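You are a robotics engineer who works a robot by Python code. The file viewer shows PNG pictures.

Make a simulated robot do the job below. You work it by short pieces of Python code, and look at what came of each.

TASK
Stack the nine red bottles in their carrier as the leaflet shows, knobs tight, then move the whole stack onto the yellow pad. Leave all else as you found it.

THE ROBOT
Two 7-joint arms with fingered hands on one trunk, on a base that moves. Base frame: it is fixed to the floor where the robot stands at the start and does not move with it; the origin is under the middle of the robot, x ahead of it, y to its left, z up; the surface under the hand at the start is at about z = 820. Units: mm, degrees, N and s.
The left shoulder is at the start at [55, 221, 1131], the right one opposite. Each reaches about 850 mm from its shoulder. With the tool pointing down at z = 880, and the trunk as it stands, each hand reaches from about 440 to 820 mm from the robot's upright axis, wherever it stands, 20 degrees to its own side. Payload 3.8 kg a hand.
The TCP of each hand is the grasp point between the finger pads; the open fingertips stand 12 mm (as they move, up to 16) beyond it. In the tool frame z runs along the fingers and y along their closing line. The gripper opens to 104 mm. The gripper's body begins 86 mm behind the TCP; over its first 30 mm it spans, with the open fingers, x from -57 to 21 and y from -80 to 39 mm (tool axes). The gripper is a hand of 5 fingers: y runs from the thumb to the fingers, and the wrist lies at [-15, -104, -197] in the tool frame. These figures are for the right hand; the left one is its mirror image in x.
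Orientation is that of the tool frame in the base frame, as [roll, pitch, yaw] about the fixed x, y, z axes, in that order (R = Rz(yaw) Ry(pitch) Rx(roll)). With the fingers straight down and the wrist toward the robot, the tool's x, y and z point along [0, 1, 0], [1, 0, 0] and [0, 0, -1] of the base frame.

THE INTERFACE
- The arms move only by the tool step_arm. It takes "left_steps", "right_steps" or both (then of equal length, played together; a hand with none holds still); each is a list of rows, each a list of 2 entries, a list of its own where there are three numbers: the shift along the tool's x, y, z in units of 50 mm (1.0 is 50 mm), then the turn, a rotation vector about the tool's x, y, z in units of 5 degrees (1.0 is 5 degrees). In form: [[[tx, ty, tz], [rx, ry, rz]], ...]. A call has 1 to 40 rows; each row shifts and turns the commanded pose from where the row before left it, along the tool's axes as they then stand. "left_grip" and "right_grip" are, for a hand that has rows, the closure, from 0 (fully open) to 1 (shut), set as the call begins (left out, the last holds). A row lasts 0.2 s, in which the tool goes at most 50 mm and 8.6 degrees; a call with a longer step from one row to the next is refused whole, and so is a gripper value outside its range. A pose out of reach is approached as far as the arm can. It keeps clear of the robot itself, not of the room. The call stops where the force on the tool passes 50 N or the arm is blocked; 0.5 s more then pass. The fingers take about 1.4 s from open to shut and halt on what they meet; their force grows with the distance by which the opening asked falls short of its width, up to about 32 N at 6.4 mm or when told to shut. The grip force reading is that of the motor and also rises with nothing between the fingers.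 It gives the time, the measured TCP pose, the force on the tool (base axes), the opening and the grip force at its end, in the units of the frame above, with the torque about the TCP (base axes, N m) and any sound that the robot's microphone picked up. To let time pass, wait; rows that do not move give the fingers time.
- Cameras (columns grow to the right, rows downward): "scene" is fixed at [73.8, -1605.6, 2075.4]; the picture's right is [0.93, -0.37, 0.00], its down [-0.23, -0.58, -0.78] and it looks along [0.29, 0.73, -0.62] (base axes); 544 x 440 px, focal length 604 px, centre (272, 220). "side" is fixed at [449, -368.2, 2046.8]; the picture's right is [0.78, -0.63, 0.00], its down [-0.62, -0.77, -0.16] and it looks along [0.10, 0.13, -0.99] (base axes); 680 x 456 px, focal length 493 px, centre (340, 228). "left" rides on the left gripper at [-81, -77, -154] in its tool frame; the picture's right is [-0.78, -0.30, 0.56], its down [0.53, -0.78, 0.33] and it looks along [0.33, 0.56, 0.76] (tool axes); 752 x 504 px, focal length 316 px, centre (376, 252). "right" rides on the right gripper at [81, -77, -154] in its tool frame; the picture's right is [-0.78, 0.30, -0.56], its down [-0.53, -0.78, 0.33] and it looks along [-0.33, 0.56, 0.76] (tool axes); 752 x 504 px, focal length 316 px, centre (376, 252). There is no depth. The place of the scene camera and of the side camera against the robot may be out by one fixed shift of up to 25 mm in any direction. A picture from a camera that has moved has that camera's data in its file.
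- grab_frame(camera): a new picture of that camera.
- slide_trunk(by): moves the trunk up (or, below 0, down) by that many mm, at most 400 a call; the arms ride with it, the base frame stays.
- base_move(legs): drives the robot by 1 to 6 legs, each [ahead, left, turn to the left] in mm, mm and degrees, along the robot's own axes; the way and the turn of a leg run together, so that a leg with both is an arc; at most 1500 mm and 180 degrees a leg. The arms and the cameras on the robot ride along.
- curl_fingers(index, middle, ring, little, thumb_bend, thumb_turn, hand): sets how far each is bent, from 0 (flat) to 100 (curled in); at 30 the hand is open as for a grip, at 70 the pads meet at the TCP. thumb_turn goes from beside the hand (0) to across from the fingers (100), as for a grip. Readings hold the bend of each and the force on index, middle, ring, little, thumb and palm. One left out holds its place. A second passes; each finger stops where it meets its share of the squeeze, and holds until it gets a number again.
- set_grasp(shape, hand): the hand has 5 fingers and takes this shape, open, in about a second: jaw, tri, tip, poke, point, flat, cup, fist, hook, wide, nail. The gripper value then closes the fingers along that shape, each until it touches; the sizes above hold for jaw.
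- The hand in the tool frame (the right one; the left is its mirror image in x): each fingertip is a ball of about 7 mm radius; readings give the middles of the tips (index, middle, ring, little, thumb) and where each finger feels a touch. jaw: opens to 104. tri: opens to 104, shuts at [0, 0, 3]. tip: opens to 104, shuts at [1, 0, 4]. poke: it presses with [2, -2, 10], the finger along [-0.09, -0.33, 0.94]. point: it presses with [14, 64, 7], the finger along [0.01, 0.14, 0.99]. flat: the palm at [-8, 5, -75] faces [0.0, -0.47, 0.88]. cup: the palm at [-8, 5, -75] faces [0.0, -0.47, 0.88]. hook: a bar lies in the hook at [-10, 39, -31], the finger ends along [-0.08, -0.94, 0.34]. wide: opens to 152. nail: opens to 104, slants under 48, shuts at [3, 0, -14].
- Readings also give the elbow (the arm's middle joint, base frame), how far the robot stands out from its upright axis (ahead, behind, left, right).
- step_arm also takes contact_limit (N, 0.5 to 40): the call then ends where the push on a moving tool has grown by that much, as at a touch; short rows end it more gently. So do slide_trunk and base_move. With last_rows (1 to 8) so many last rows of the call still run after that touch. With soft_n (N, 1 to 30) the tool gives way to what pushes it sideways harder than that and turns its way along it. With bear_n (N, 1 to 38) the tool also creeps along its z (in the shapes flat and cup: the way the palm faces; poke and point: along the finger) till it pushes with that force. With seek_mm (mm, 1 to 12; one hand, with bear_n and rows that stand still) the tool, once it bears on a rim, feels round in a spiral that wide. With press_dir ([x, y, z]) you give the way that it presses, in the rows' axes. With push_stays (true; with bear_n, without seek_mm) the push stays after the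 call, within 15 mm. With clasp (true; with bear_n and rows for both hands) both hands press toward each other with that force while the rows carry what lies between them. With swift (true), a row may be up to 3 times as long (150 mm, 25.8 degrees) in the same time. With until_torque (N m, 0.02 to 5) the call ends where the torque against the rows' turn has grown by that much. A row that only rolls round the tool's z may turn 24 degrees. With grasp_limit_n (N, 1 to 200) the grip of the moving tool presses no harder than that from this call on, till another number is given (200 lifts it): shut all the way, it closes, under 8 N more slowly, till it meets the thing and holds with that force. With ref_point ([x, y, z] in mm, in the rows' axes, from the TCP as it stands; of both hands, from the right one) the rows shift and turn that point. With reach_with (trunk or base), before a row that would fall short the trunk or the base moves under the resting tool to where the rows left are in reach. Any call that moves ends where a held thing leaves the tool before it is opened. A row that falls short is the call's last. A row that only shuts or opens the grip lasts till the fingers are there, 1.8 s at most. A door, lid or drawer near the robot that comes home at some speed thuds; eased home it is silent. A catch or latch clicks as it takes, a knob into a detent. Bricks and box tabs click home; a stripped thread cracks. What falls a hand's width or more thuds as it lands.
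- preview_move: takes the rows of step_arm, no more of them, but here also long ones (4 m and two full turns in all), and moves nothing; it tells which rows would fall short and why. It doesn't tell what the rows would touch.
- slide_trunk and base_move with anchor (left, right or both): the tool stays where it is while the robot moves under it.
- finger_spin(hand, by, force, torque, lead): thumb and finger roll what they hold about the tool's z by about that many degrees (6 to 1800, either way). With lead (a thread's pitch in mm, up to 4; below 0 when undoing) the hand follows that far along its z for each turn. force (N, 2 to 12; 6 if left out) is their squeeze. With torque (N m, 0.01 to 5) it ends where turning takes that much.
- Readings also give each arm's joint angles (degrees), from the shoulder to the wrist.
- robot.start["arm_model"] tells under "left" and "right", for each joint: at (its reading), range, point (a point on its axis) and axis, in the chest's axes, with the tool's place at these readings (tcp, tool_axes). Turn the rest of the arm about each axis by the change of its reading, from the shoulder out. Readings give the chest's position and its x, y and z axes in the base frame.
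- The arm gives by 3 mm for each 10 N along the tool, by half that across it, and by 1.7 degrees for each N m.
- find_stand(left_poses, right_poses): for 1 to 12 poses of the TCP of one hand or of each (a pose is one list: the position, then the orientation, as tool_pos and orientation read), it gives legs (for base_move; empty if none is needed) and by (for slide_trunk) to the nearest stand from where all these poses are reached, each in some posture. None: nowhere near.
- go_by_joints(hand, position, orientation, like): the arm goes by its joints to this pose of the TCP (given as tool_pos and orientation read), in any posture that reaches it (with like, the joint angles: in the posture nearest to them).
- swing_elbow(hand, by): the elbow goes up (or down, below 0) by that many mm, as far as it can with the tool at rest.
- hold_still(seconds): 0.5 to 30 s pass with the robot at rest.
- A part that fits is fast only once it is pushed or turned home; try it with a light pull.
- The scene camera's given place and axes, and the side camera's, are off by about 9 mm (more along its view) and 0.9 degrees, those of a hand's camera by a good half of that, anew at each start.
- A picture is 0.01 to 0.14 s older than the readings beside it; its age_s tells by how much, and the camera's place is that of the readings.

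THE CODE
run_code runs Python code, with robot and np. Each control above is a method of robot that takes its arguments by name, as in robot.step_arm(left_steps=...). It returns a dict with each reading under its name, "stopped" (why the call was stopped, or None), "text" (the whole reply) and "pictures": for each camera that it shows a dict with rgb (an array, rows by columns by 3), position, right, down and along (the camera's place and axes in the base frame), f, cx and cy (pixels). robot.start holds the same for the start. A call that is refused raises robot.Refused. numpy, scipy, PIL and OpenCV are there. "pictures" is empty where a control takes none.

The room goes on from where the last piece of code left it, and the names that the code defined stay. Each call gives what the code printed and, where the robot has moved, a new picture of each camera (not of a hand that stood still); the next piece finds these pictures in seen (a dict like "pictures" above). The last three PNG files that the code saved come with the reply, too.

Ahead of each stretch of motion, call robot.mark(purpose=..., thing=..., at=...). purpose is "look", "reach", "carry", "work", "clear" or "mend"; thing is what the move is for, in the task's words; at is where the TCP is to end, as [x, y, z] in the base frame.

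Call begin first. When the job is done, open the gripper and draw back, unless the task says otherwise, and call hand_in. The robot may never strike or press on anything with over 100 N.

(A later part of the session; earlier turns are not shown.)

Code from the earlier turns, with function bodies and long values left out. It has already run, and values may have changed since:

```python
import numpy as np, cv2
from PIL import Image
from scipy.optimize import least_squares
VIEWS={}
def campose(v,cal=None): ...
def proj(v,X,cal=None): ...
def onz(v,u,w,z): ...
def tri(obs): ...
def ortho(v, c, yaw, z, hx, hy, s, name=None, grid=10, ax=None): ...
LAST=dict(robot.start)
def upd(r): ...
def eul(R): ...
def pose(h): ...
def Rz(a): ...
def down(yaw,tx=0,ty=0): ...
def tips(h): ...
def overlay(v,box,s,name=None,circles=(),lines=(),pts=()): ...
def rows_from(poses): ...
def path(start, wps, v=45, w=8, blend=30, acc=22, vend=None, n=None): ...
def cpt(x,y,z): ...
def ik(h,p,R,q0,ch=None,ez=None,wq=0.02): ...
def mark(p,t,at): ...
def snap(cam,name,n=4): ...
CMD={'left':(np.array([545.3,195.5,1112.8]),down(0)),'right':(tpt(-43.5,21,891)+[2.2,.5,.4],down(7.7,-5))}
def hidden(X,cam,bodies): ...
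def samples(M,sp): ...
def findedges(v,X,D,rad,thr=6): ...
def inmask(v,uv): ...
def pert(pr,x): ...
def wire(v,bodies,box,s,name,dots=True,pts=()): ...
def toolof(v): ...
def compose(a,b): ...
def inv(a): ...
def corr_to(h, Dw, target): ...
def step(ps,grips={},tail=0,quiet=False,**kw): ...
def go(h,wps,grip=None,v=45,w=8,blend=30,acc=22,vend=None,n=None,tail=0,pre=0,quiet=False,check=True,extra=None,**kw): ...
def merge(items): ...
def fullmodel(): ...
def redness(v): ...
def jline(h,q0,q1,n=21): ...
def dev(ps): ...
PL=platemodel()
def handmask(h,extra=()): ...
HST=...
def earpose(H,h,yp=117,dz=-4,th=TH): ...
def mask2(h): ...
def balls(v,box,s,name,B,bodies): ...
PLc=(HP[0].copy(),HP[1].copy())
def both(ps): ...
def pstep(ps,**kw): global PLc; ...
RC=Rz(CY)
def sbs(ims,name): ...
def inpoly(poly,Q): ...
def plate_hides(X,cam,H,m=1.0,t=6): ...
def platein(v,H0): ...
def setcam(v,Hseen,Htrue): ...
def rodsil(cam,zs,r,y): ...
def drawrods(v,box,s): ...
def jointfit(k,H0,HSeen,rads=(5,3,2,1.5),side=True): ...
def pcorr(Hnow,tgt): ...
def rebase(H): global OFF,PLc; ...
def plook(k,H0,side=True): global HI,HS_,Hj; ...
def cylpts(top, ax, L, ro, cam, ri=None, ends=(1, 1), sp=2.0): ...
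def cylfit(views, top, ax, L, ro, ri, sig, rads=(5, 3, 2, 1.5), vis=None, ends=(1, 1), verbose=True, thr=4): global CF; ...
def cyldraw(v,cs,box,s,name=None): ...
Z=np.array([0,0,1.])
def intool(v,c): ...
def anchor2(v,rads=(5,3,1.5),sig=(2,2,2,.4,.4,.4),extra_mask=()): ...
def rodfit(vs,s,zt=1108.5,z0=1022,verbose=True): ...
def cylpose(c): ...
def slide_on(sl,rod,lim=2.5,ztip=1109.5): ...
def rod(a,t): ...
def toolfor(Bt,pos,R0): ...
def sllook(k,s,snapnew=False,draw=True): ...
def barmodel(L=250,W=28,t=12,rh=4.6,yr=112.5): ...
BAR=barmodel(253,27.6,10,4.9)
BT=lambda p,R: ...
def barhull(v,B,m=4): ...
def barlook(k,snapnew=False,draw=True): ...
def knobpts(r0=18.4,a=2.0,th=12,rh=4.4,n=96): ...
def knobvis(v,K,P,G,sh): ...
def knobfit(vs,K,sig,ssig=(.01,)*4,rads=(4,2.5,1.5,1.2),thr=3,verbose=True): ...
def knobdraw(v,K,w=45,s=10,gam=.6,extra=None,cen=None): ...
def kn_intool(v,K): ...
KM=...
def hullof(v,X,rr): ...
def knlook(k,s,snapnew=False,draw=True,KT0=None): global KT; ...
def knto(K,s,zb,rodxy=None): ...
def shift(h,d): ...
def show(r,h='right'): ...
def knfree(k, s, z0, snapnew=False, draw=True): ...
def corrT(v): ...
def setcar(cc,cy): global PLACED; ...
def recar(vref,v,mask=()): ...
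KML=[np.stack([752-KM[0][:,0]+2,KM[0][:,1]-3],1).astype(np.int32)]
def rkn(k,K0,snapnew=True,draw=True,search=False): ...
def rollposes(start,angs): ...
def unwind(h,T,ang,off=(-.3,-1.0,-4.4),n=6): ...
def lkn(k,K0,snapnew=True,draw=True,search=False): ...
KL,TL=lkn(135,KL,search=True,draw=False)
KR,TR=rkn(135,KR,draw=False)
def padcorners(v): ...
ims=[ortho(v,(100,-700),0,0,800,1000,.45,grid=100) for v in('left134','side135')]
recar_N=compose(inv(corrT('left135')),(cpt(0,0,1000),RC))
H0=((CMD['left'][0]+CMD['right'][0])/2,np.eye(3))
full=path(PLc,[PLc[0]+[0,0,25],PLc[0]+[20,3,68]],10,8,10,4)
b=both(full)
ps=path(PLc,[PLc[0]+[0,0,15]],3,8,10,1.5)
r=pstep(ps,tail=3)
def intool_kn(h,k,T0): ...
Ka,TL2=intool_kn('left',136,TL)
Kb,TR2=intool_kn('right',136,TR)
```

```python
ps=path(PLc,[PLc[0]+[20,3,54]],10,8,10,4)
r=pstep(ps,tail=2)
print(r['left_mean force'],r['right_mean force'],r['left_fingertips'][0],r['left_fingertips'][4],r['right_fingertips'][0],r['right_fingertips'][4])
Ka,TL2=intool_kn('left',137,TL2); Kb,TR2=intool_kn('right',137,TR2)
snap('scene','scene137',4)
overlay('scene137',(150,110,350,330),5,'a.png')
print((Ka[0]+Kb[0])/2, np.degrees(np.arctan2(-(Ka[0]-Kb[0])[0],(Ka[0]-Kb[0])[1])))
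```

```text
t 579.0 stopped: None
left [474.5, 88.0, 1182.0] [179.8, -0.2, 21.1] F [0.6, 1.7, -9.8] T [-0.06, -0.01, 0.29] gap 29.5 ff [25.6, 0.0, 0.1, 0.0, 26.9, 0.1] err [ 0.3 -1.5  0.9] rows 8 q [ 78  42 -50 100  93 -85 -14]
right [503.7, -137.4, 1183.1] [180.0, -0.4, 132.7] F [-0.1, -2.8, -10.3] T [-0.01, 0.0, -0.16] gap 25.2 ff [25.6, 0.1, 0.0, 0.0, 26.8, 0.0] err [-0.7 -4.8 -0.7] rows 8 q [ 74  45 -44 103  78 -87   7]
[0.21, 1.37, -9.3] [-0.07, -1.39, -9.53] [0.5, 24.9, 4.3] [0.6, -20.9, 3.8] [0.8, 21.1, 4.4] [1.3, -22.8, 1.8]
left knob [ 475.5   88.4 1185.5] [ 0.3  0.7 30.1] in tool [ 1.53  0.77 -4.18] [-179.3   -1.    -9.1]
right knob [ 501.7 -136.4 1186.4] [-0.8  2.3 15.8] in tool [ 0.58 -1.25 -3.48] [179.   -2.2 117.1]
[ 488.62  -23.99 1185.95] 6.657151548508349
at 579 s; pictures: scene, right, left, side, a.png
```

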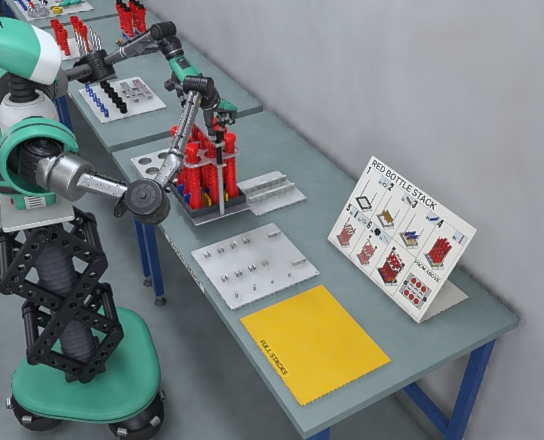

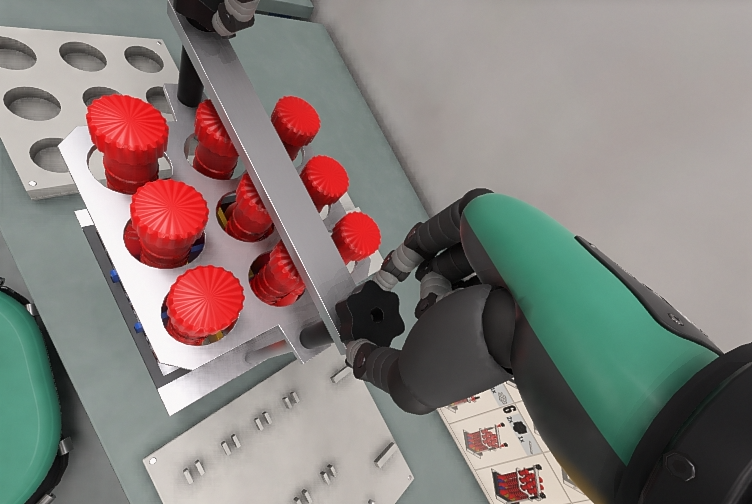

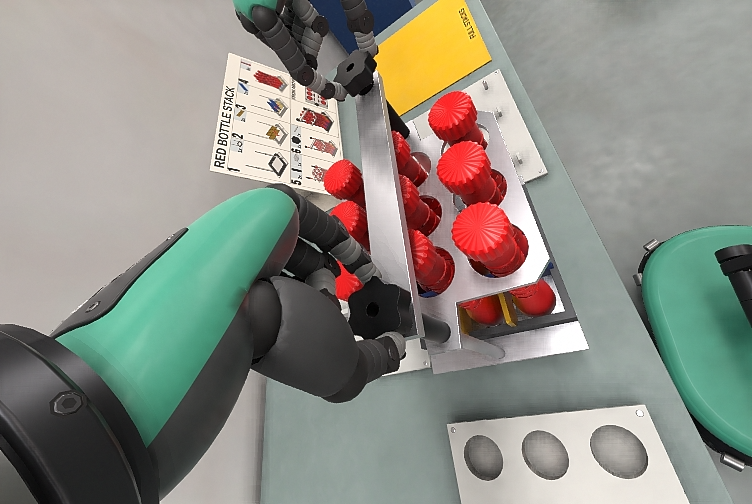

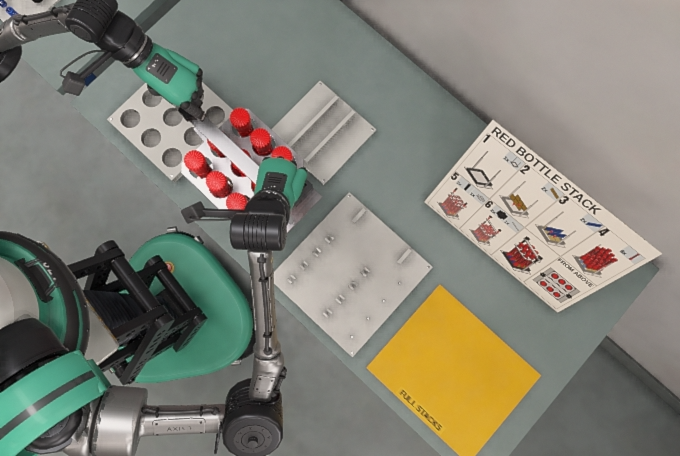

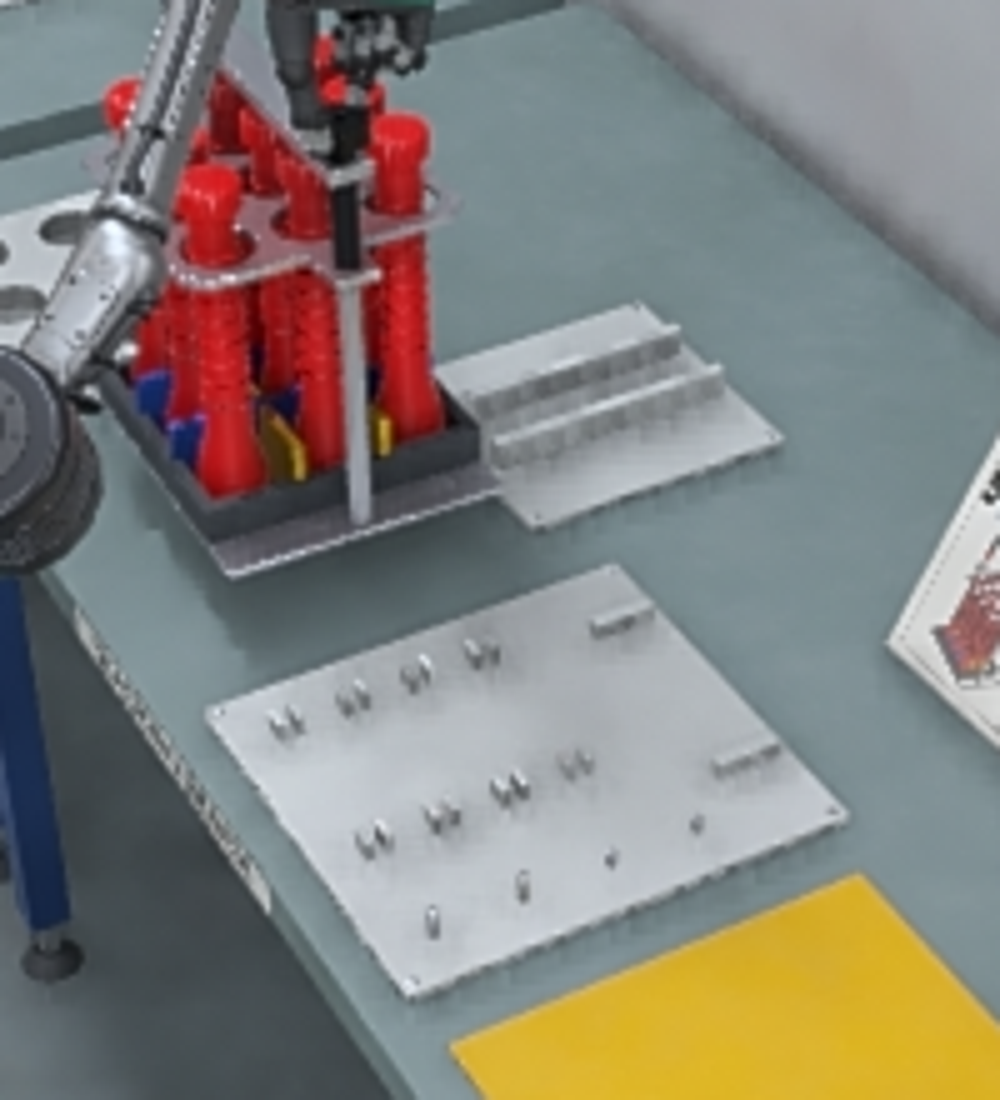

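```python
b0=np.array(LAST['robot x, y, heading']); before={h:pose(h) for h in('left','right')}
mark('carry','stack',[590,-768,1183])
r=upd(robot.base_move(legs=[[91,-630,0]]))
print(r['text'])
Ka,TL2=intool_kn('left',138,TL2); Kb,TR2=intool_kn('right',138,TR2)
print((Ka[0]+Kb[0])/2, np.degrees(np.arctan2(-(Ka[0]-Kb[0])[0],(Ka[0]-Kb[0])[1])))
```

```text
clock: 581.5
left_tool_pos: [484.4, 5.8, 1185.1]
left_orientation: [179.5, -0.6, 20.8]
left_ft_force: [-0.3, 0.6, -0.1]
left_torque: [0.0, 0.02, -0.01]
left_finger_gap: 0.0
left_finger_force: 29.7
left_shape: tip
left_bend: [73.0, 95.0, 97.0, 98.0, 71.0, 100.0]
left_finger forces: [0.0, 0.0, 0.0, 0.0, 0.0, 0.1]
left_fingertips: [[-2.6, -5.5, 0.1], [8.3, -3.5, -50.1], [24.1, -7.1, -57.4], [36.3, -8.4, -64.9], [7.1, 2.0, 0.1]]
left_joint angles: [78.1, 41.7, -49.6, 100.6, 92.9, -85.4, -14.0]
left_elbow: [268.6, 311.8, 1212.8]
right_tool_pos: [514.3, -219.4, 1187.8]
right_orientation: [179.9, -0.3, 133.3]
right_ft_force: [1.2, -1.0, 0.1]
right_torque: [-0.02, -0.02, 0.0]
right_finger_gap: 0.1
right_finger_force: 30.2
right_shape: tip
right_bend: [77.0, 95.0, 99.0, 99.0, 78.0, 100.0]
right_finger forces: [0.0, 0.1, 0.1, 0.0, 0.0, 0.0]
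right_fingertips: [[4.5, -16.5, -5.2], [-8.8, -2.2, -51.2], [-24.8, -7.0, -60.6], [-35.2, -8.3, -66.4], [-5.9, 7.9, -3.7]]
right_joint angles: [74.1, 44.7, -44.0, 102.9, 78.7, -87.4, 6.1]
right_elbow: [251.1, -492.1, 1202.3]
trunk travel left (down, up): [-326.0, 130.0]
robot x, y, heading: [14.9, -85.3, 0.3]
stands out: [562.0, 331.0, 479.0, 492.0]
chest position: [-3.9, -82.3, 1255.1]
chest axes: [[0.9989, -0.001, -0.0465], [0.001, 1.0, -0.0005], [0.0465, 0.0005, 0.9989]]
stopped in leg 1: the held thing left the tool; the commanded pose is now the measured one
left knob [ 487.3    5.4 1189.2] [ 1.7 -0.5 34.3] in tool [ 3.23 -0.08 -2.83] [-177.6   -0.2  -13.6]
right knob [ 512.1 -221.2 1193.4] [ 1.4  2.2 16. ] in tool [ 0.37 -3.26 -6.92] [-179.    -2.3  117.5]
[ 499.69 -107.9  1191.28] 6.239574290686525
at 584 s; pictures: scene, right, left, side
```

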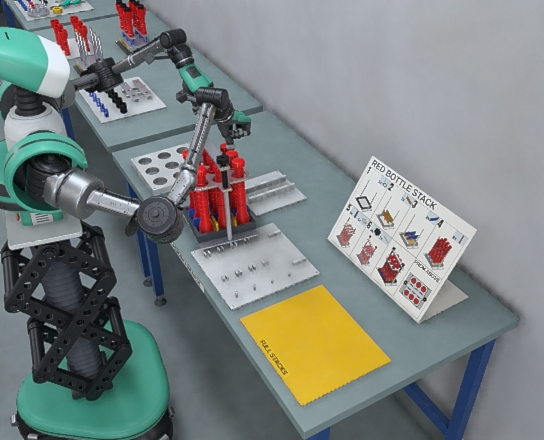

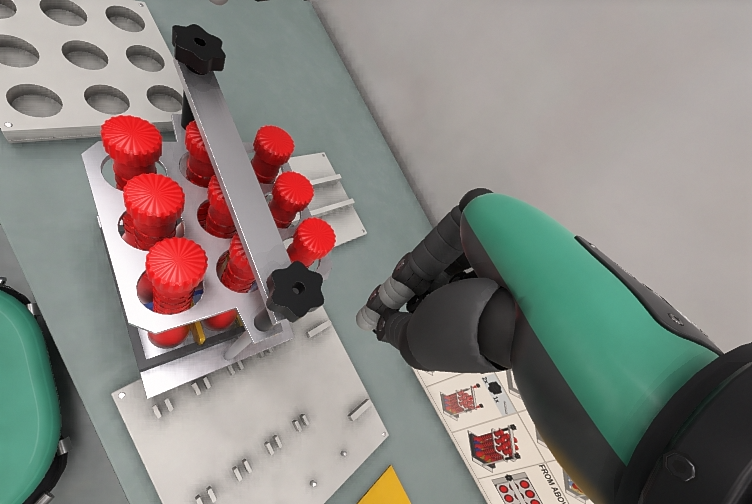

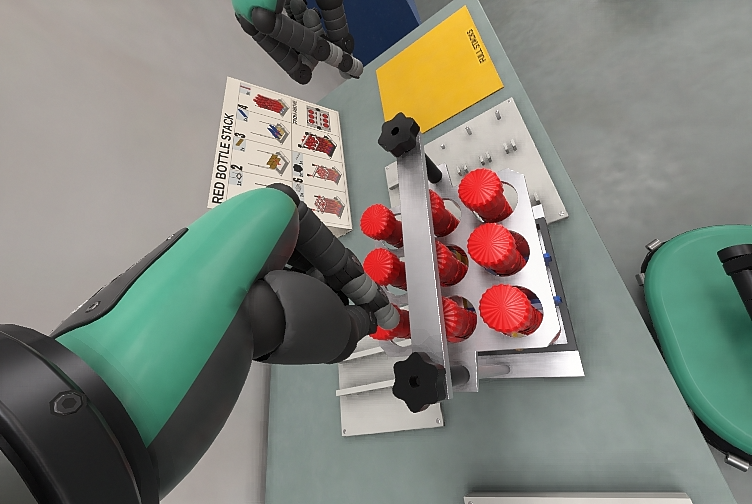

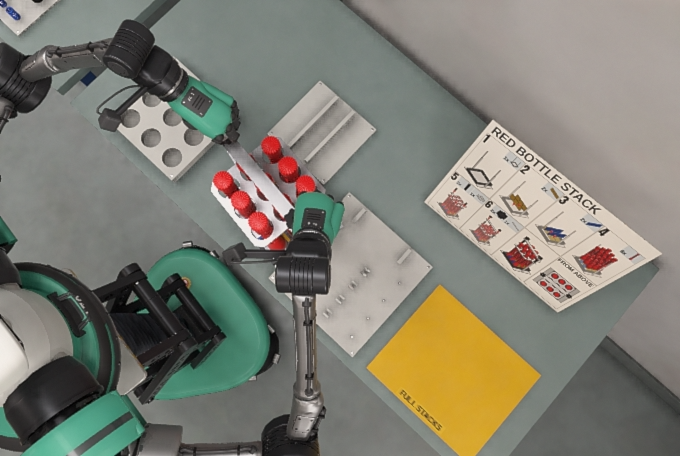

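```python
for c in('left','right','side','scene'): snap(c,c+'139',6)
overlay('scene139',(165,110,305,280),6,'a.png')
overlay('right139',(60,0,400,440),3,'b.png')
overlay('left139',(330,90,620,440),4,'c.png')
```

```text
at 590 s; pictures: a.png, b.png, c.png
```

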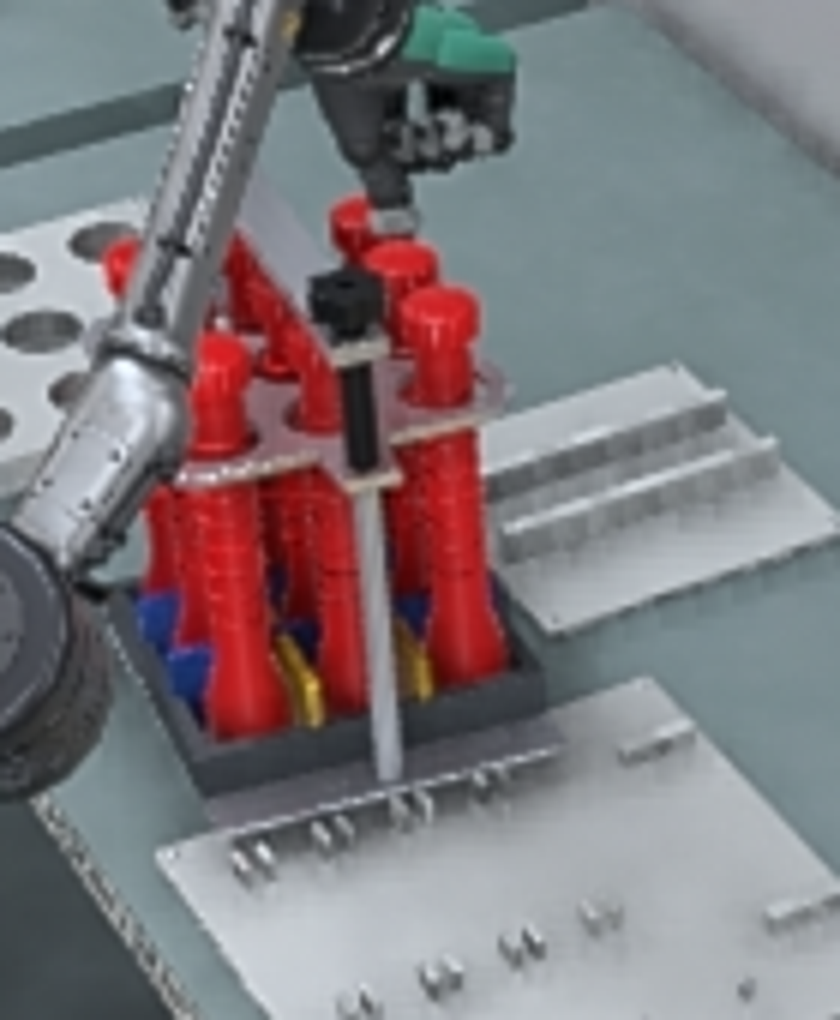

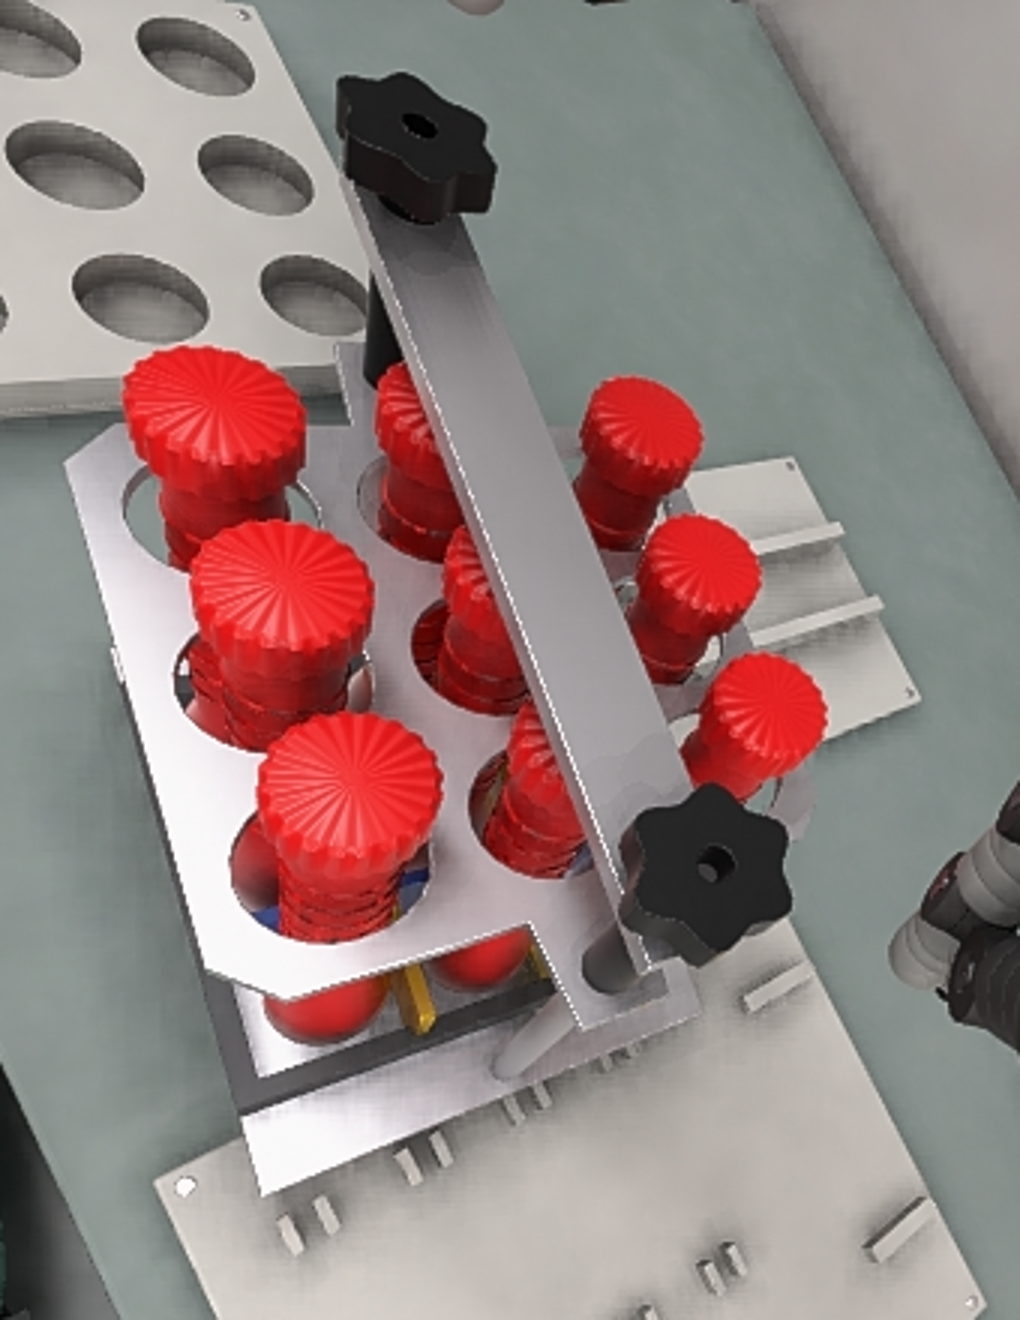

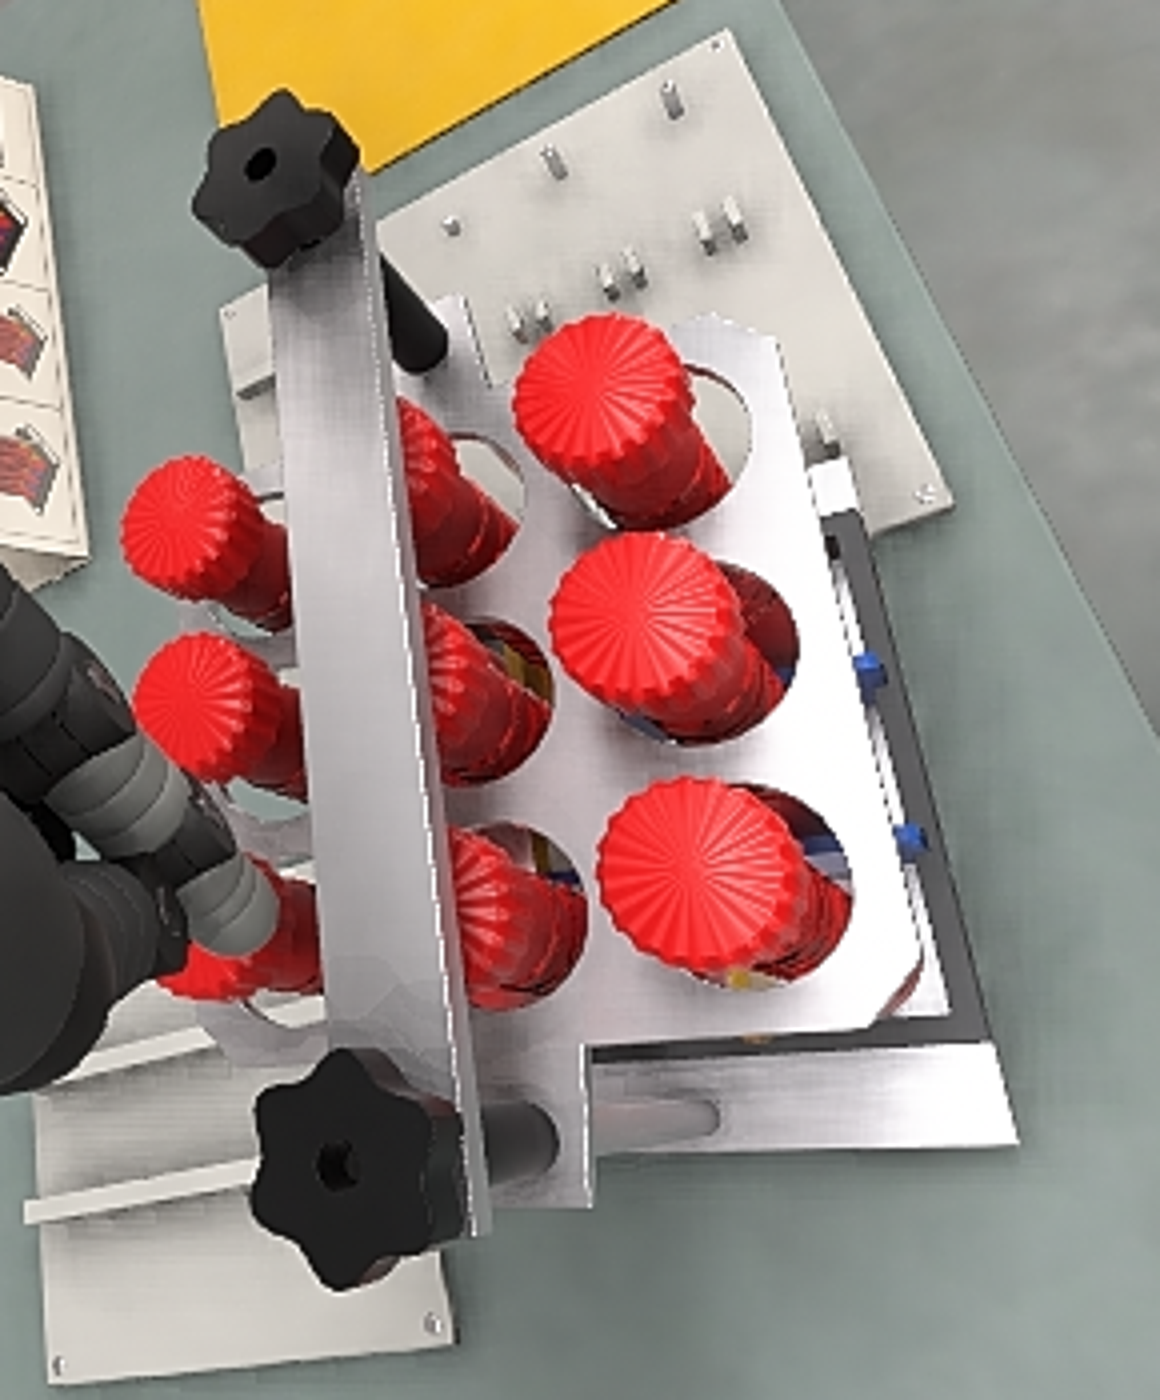

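```python
I3=np.eye(3)
FM=fullmodel()
ALL=merge([(FM,(np.zeros(3),I3)),(PL,(np.array([0,0,1019-829.5]),I3)),(BAR,(np.array([0,0,1092.8-829.5]),I3))])
# first guess from the two knob holes and carrier corners
kl=tri([('right139',60+420/3,124/3),('left139',330+338/4,90+1163/4)]); kr=tri([('right139',60+714/3,862/3),('left139',330+262/4,90+163/4)])
print(kl,kr)
kl=np.array(kl[0] if isinstance(kl,tuple) else kl); kr=np.array(kr[0] if isinstance(kr,tuple) else kr)
ey=(kl-kr); print(np.linalg.norm(ey)); ey/=np.linalg.norm(ey); ex=np.cross(ey,Z); ex/=np.linalg.norm(ex); R0=np.stack([ex,ey,np.cross(ex,ey)],1)
S0=((kl+kr)/2-R0[:,2]*(1117.5-829.5),R0); print(S0[0],eul(R0))
def stackfit(v,S,sig=(4,4,4,1.5,1.5,1.5),rads=(6,4,2.5,1.5),mask=None):
    vs=[v] if isinstance(v,str) else v
    PC,DC=samples(FM,2.5); PP,DP=samples(PL,2.); PB,DB=samples(BAR,2.5); zp=np.array([0,0,189.5]); zb=np.array([0,0,263.3]); x=np.zeros(6); sig=np.array(sig,float)
    o=np.array([0,0,180.]); S=(S[0]+S[1]@o,S[1])
    for rad in rads:
        p,R=pert(S,x); p=p-R@o; data=[]; Bp=(p+R@zb,R); Pp=(p+R@zp,R)
        for v in vs:
            cp=campose(v)[0]; rd=cv2.dilate((redness(v)>.3).astype(np.uint8),np.ones((5,5),np.uint8))
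            okc=~hidden(p+PC@R.T,cp,[(FM,(p,R)),(BAR,Bp)]); okc[okc]&=~plate_hides(p+PC[okc]@R.T,cp,Pp,2)
            okp=~hidden(Pp[0]+PP@R.T,cp,[(BAR,Bp)]); okb=~hidden(Bp[0]+PB@R.T,cp,[(BAR,Bp)])
            L=np.vstack([PC[okc],PP[okp]+zp,PB[okb]+zb]); D=np.vstack([DC[okc],DP[okp],DB[okb]]); isb=np.arange(len(L))>=okc.sum()+okp.sum()
            X=p+L@R.T; uv=proj(v,X); ok=inmask(v,uv)&((X-cp)@campose(v)[1][:,2]>20); u=uv.astype(int); ok[ok]&=(rd[u[ok,1],u[ok,0]]==0)|isb[ok]
            for s in(1,-1):
                H=hullof(v,[p+R@[0,s*112.5,288],p+R@[0,s*112.5,275]],[20,20]); ok&=np.array([cv2.pointPolygonTest(H,(float(a),float(b)),False)<0 for a,b in uv])
            e,n,g=findedges(v,X[ok],D[ok]@R.T,rad); data.append((v,L[ok][g]-o,e[g],n[g]))
        def res(x):
            p,R=pert(S,x); return np.concatenate([((proj(v,p+L@R.T)-e)*n).sum(1)/.8 for v,L,e,n in data]+[x/sig])
        s=least_squares(res,x,loss='cauchy'); x=s.x
    p,R=pert(S,x); S=(p-R@o,R); print(vs,'n',[len(d[1]) for d in data],'med',(np.median(np.abs(s.fun))*.8).round(2),S[0].round(1),np.round(eul(R),2))
    return S
VIEWS['right139']['mask']=mask2('right')[:1]; VIEWS['left139']['mask']=mask2('left')[:1]
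SR=stackfit('right139',S0); SL=stackfit('left139',S0); SB=stackfit(['left139','right139'],S0)
wire('right139',[(ALL,SR)],(60,0,400,440),3,'a.png'); wire('scene139',[(ALL,SB)],(165,110,305,280),6,'b.png')
```

```text
[ 499.19   39.84 1116.93] [ 498.78 -183.92 1135.67]
224.54694531242023
[498.94 -96.07 839.3 ] [-4.79  0.   -0.1 ]
['right139'] n [793] med 0.31 [499.9 -94.7 836. ] [-4.62 -0.04  0.23]
['left139'] n [934] med 0.34 [500.7 -95.3 837.4] [-4.66 -0.17  0.17]
['left139', 'right139'] n [925, 792] med 0.4 [500.4 -95.  837.2] [-4.6  -0.16  0.13]
at 590 s; pictures: a.png, b.png
```

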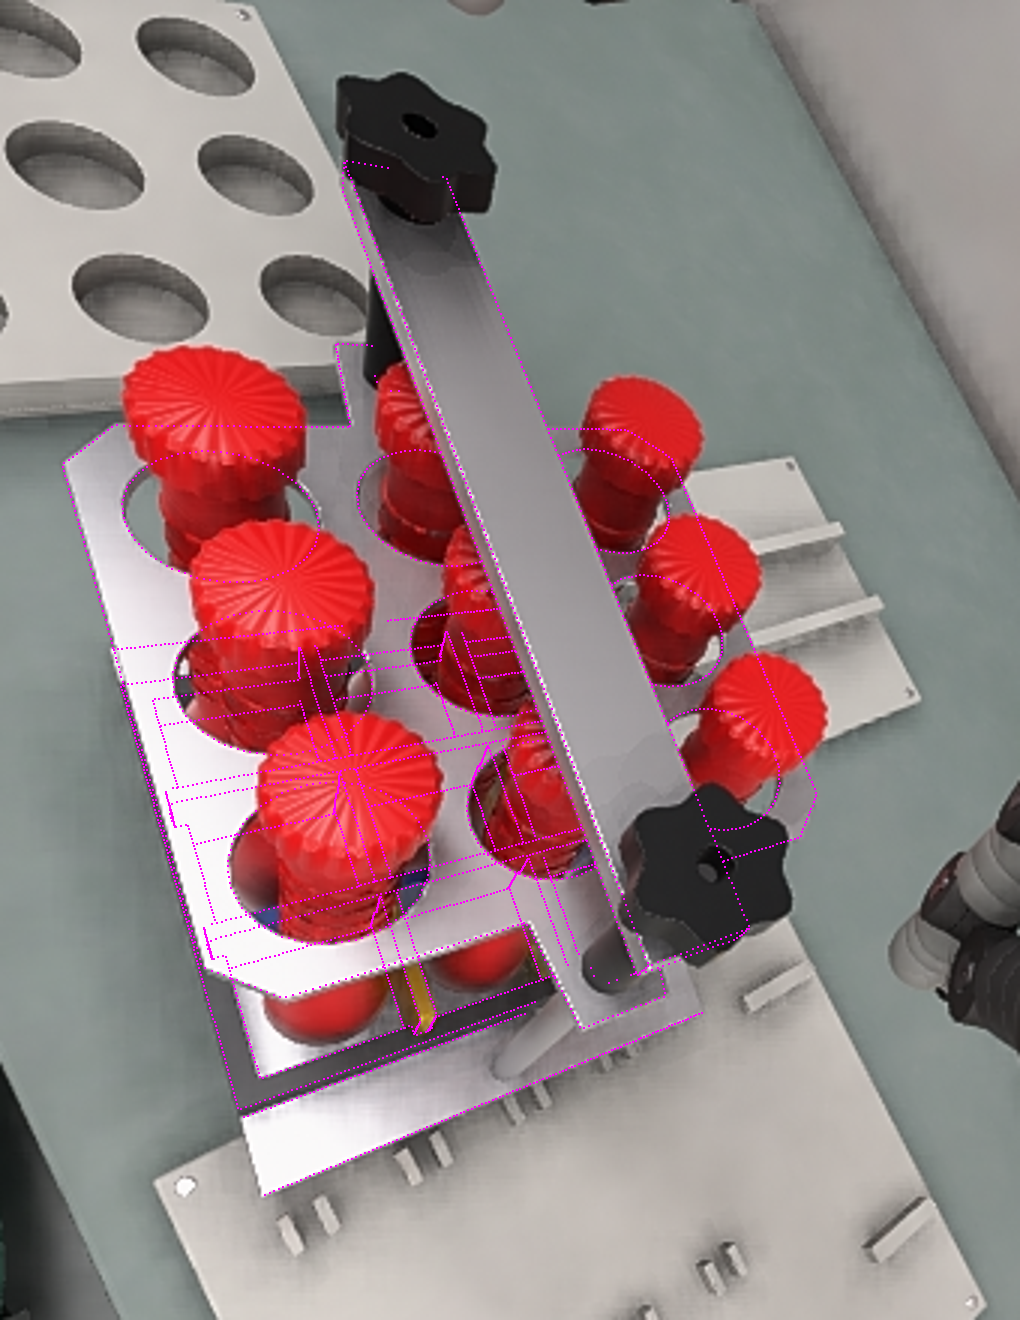

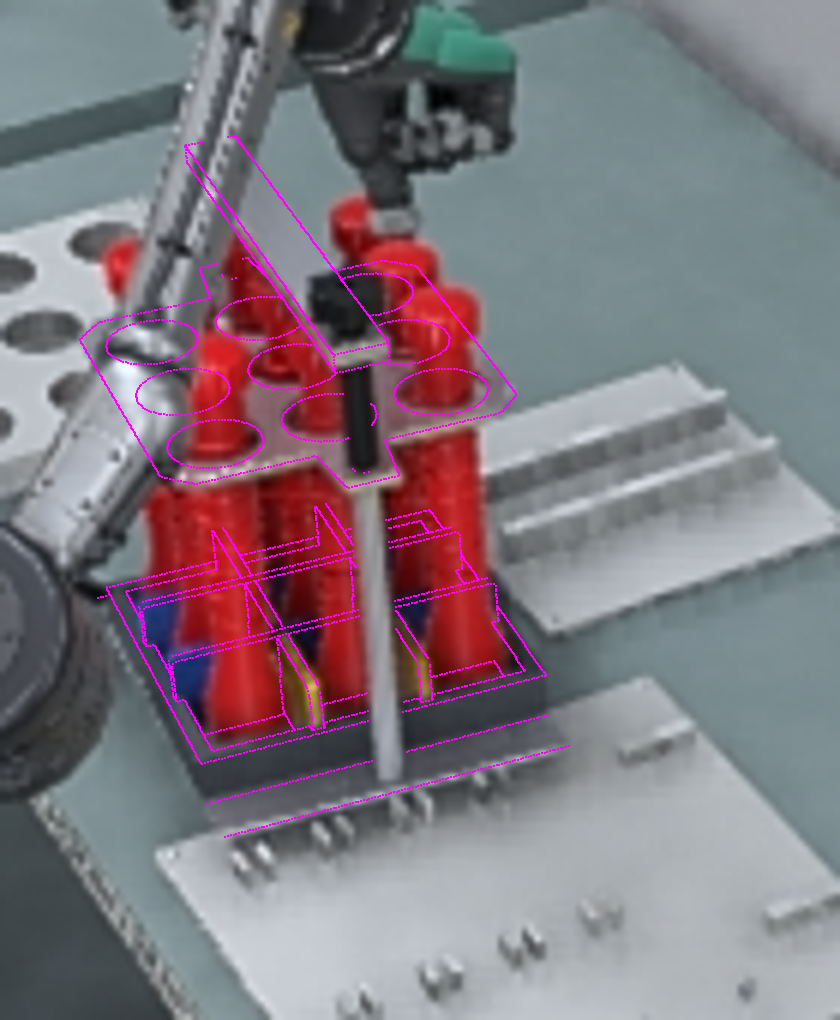

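```python
for s,a in((1,23.2),(-1,8.8)):
    for v,S in(('left139',SL),('right139',SR)):
        K0=compose(S,(np.array([0,s*112.5,288.]),Rz(a)))
        K,_=knobfit([v],K0,(1.5,1.5,1,.2,.2,8),rads=(4,2.5,1.5,1.2),verbose=False); T=compose(inv(S),K); print(s,v,T[0].round(1),'yaw rel',round(eul(T[1])[2],1),'was',a)
CMD['left']=pose('left'); CMD['right']=pose('right')
GT=(np.array([0,0,1075.7-829.5+3.6]),down(0))   # tool in the stack's frame
G0=compose(SR,GT); print(G0[0],eul(G0[1]))
SPAD=(np.array([576.4,-654.6,832.]),Rz(7.65)); G1=compose(SPAD,GT); print(G1[0])
up=np.array([0,0,50.])
ps=path(CMD['right'],[(G0[0]+[0,0,90],G0[1]),G0,(G0[0]+[0,-20,45],down(0)),(G1[0]+up,G1[1]),G1],48,8,10,30)
print(len(ps)); r=robot.preview_move(right_steps=rows_from(ps)); print(r['text'])
q=np.array(LAST['right_joint angles'])
for p,R in ps[::2]+ps[-1:]:
    q,e=ik('right',p,R,q); print(p.round(0),q.round(0),round(e,1))
```

```text
1 left139 [ -0.  112.7 289.3] yaw rel 22.8 was 23.2
1 right139 [  0.2 112.7 289.1] yaw rel 22.3 was 23.2
-1 left139 [  -0.2 -113.4  288.8] yaw rel 9.6 was 8.8
-1 right139 [  -0.2 -113.3  289.4] yaw rel 9.6 was 8.8
[ 499.65  -74.57 1084.96] [179.96   4.62  90.23]
[ 576.4 -654.6 1081.8]
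24
every row is in reach
right fingertips at the last pose, as now bent (base frame): [[575.0, -652.0, 1079.0], [575.0, -664.0, 1128.0], [575.0, -680.0, 1137.0], [575.0, -691.0, 1143.0], [579.0, -662.0, 1080.0]]
[ 514. -219. 1188.] [ 74.  45. -44. 103.  79. -87.   6.] 0.0
[ 511. -182. 1185.] [ 76.  40. -48. 107.  69. -90.  23.] 0.0
[ 505. -131. 1180.] [ 80.  30. -55. 107.  56. -98.  44.] 0.0
[ 500.  -79. 1175.] [  84.   18.  -62.  101.   47. -108.   62.] 0.0
[ 500.  -75. 1091.] [  77.   20.  -68.  104.   41. -103.   67.] 0.0
[ 505. -133. 1130.] [  76.   30.  -60.  110.   47. -101.   63.] 0.0
[ 517. -225. 1130.] [ 72.  45. -54. 114.  53. -94.  53.] 0.0
[ 530. -316. 1131.] [ 69.  58. -49. 111.  60. -85.  40.] 0.0
[ 543. -408. 1131.] [ 66.  67. -45. 104.  68. -78.  26.] 0.0
[ 555. -500. 1131.] [ 65.  71. -43.  91.  76. -74.   9.] 0.0
[ 568. -592. 1132.] [ 68.  68. -41.  71.  79. -74. -11.] 0.0
[ 576. -655. 1102.] [ 71.  63. -41.  52.  80. -73. -27.] 0.0
[ 576. -655. 1082.] [ 68.  64. -41.  53.  81. -70. -27.] 0.0
at 592 s; pictures: scene, side
```

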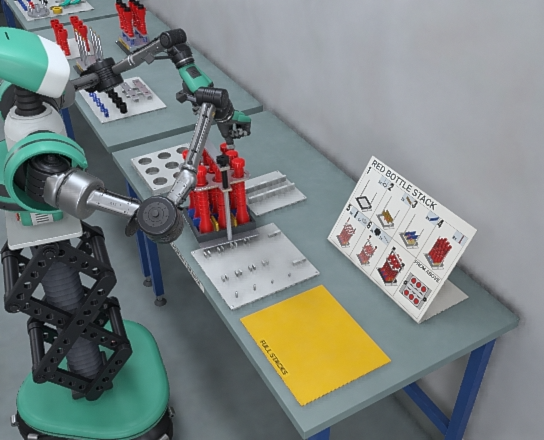

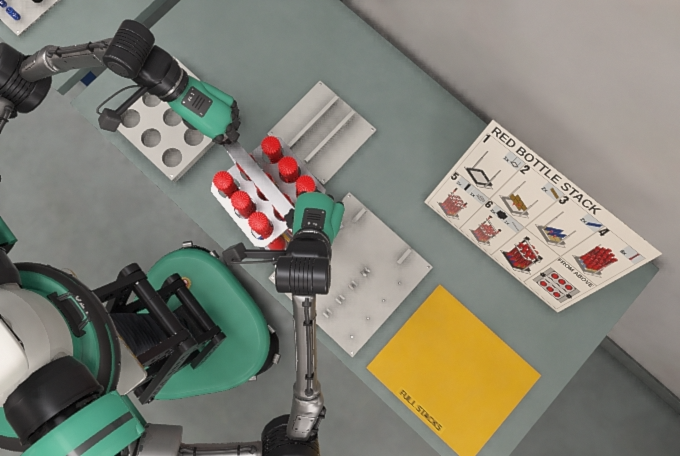

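```python
ez=SR[1][:,2]
hov=(G0[0]+ez*48,G0[1])
LREST=(np.array([440,200,1185.]),down(-45))
pr=path(CMD['right'],[(G0[0]+[0,-5,98],G0[1]),hov],26,8,50,10)
pl=path(CMD['left'],[LREST],34,8,30,16)
pl=pl+[pl[-1]]*(len(pr)-len(pl)); print(len(pr),len(pl))
print(robot.preview_move(left_steps=rows_from(pl),right_steps=rows_from(pr))['text'][:300])
def pts(h,P):
    S=HST.copy()
    if h=='left': S[:,0]*=-1
    return P[0]+S[:,:3]@P[1].T,S[:,3]
print([round(float((np.linalg.norm(pts('left',a)[0][:,None]-pts('right',b)[0][None],axis=2)-HST[:,3][:,None]-HST[:,3][None]).min())) for a,b in zip(pl,pr)])
mark('mend','stack',G0[0])
r=step({'left':pl,'right':pr},{'left':.5,'right':.3})
r=upd(robot.set_grasp(shape='tri',hand='right')); print(r['right_fingertips'],r['right_finger_gap'])
for c in('left','right','side'): snap(c,c+'140',4)
VIEWS['right140']['mask']=mask2('right')[:1]+[hullof('right140',tips('right')[[0,1]].tolist()+[tips('right')[0]+[0,0,60]],[12,12,14]),hullof('right140',[tips('right')[4],tips('right')[4]+[0,0,50]],[12,20])]
S1=stackfit('right140',SR)
wire('right140',[(ALL,S1)],(0,60,600,504),2,'a.png')
```

```text
11 11
every row is in reach
left fingertips at the last pose, as now bent (base frame): [[434.0, 201.0, 1185.0], [444.0, 208.0, 1234.0], [452.0, 222.0, 1242.0], [459.0, 231.0, 1248.0], [446.0, 203.0, 1186.0]]
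right fingertips at the last pose, as now bent (base frame): [[498.0, -68.0, 1129.0], [497.0, -76
[134, 139, 151, 163, 157, 146, 136, 127, 123, 116, 114]
t 596.9 stopped: None
left [441.0, 197.1, 1187.8] [-179.9, 0.0, 45.2] F [-0.9, -0.3, -0.2] T [0.02, 0.02, 0.0] gap 50.1 ff [0.0, 0.1, 0.0, 0.0, 0.0, 0.0] err [ 1.  -2.9  2.8] rows 10 q [ 64  78 -36 113 102 -79 -10]
right [502.0, -72.9, 1129.8] [179.9, 4.7, 90.6] F [-0.4, -0.8, -0.5] T [0.0, -0.03, -0.03] gap 73.6 ff [0.0, 0.0, 0.0, 0.1, 0.0, 0.0] err [ 2.4 -2.2 -3. ] rows 10 q [  87   20  -72  102   50 -101   70]
[[8.3, 57.6, 2.5], [-9.2, 55.1, 4.1], [-24.9, -7.1, -56.4], [-35.6, -8.6, -62.4], [-0.2, -59.3, 1.8]] 95.3
['right140'] n [521] med 0.31 [500.3 -93.6 836.7] [-4.57 -0.42  0.42]
at 600 s; pictures: scene, right, left, side, a.png
```

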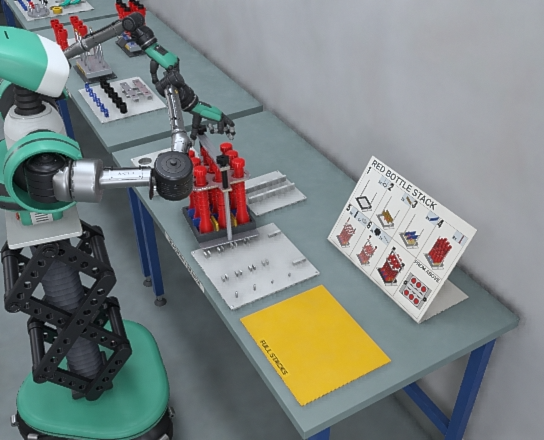

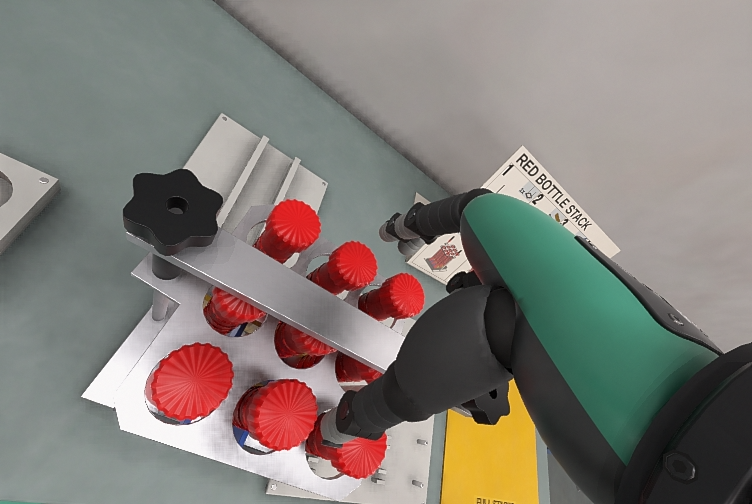

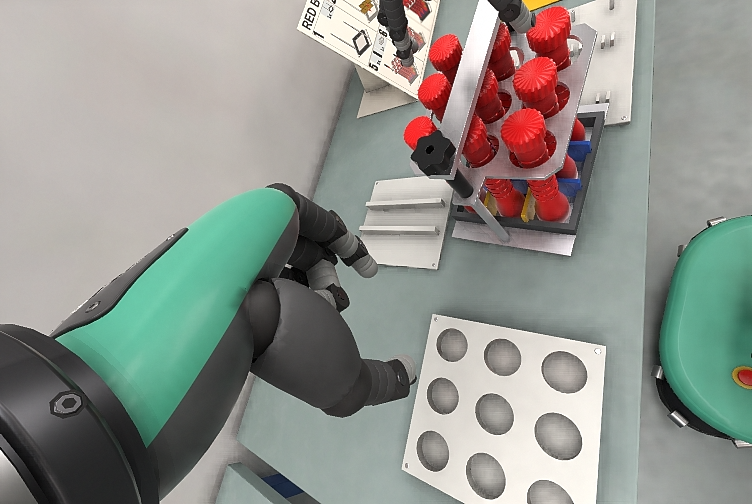

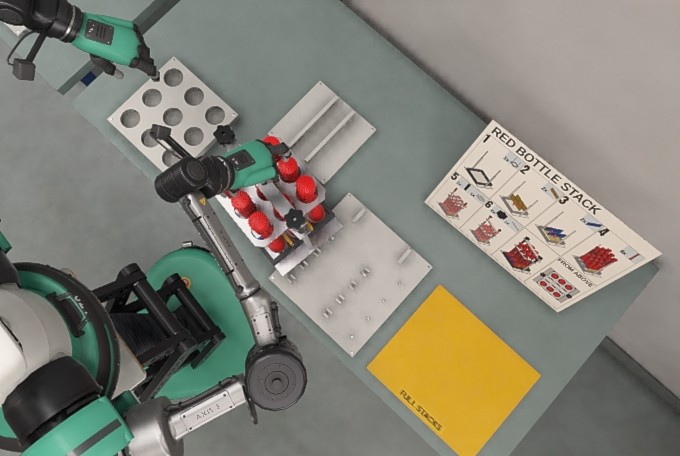

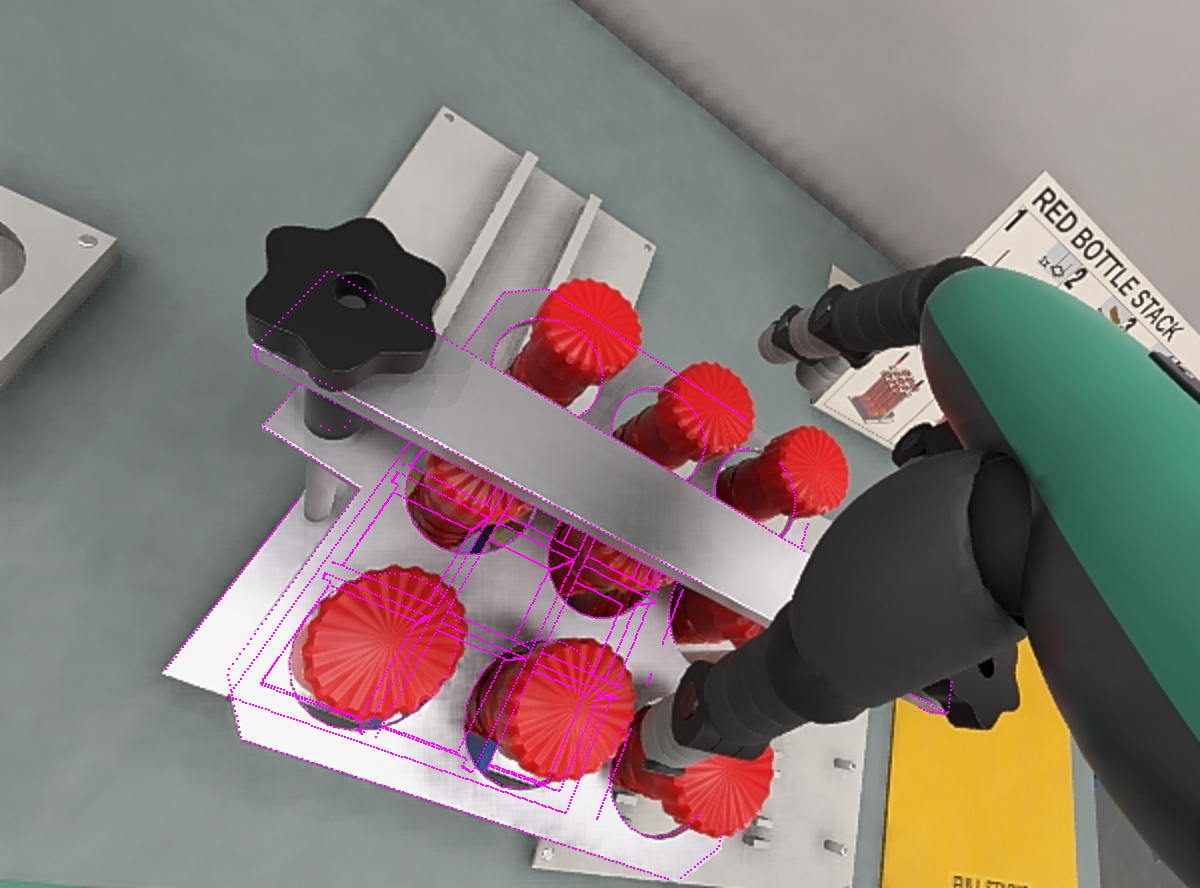

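```python
GT=(np.array([0,0,1075.5-829.5+3.6]),down(0))
tgt=compose(S1,GT); c=corr_to('right',toolof('right140'),tgt)
c=(c[0],CMD['right'][1])
print(tgt[0],c[0],eul(tgt[1]))
r=go('right',[c],grip=0.56,v=9,acc=4,check=False,contact_limit=3)
print(r['right_fingertips'],r.get('right_touch'))
def rmask(v):
    t=tips('right'); return mask2('right')[:1]+[hullof(v,t[[0,1]].tolist()+[t[0]+[25,0,45]],[11,11,14]),hullof(v,[t[4],t[4]+[-18,0,40]],[12,20])]
snap('right','right141',4); snap('left','left141',4); VIEWS['right141']['mask']=rmask('right141')
S2=stackfit('right141',S1); T=compose(inv(S2),toolof('right141')); print('tool in stack',T[0]+[0,0,829.5],np.round(eul(T[1]),1))
K,_=knobfit(['right141'],compose(S2,(np.array([0,112.5,288.5]),Rz(23))),(1.5,1.5,3,.2,.2,3)); print(compose(inv(S2),K)[0]+[0,0,829.5])
wire('right141',[(BAR,compose(S2,(np.array([0,0,263.3]),I3)))],(220,180,480,440),4,'a.png')
overlay('left141',(380,0,600,150),5,'b.png')
```

```text
[ 498.33  -73.72 1085.53] [ 497.66  -72.72 1087.66] [179.57   4.57  90.38]
t 604.4 stopped: None
right [499.6, -74.0, 1086.9] [179.9, 4.7, 90.6] F [-0.4, -0.2, -0.2] T [-0.02, -0.03, 0.01] gap 45.4 ff [0.0, 0.1, 0.0, 0.0, 0.0, 0.0] err [ 1.9 -1.3 -0.8] rows 7 q [ 82  22 -75 104  46 -98  72]
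[[8.9, 30.1, 3.8], [-8.7, 30.3, 4.1], [-25.2, -6.0, -55.1], [-35.8, -8.4, -61.1], [0.0, -29.8, 2.7]] None
['right141'] n [454] med 0.33 [501.3 -94.6 835.9] [-4.57 -0.29  0.37]
tool in stack [  -0.64    0.86 1080.37] [-179.9    0.2   90.2]
knob [-0.26  0.26  1.81  0.11  0.04 -0.79  0.   -0.   -0.    0.  ] n 140 med 0.15 sd [0.11 0.05 0.19 0.17 0.16 0.2 ]
[  -0.25  112.62 1119.83]
at 604 s; pictures: scene, right, side, a.png, b.png
```

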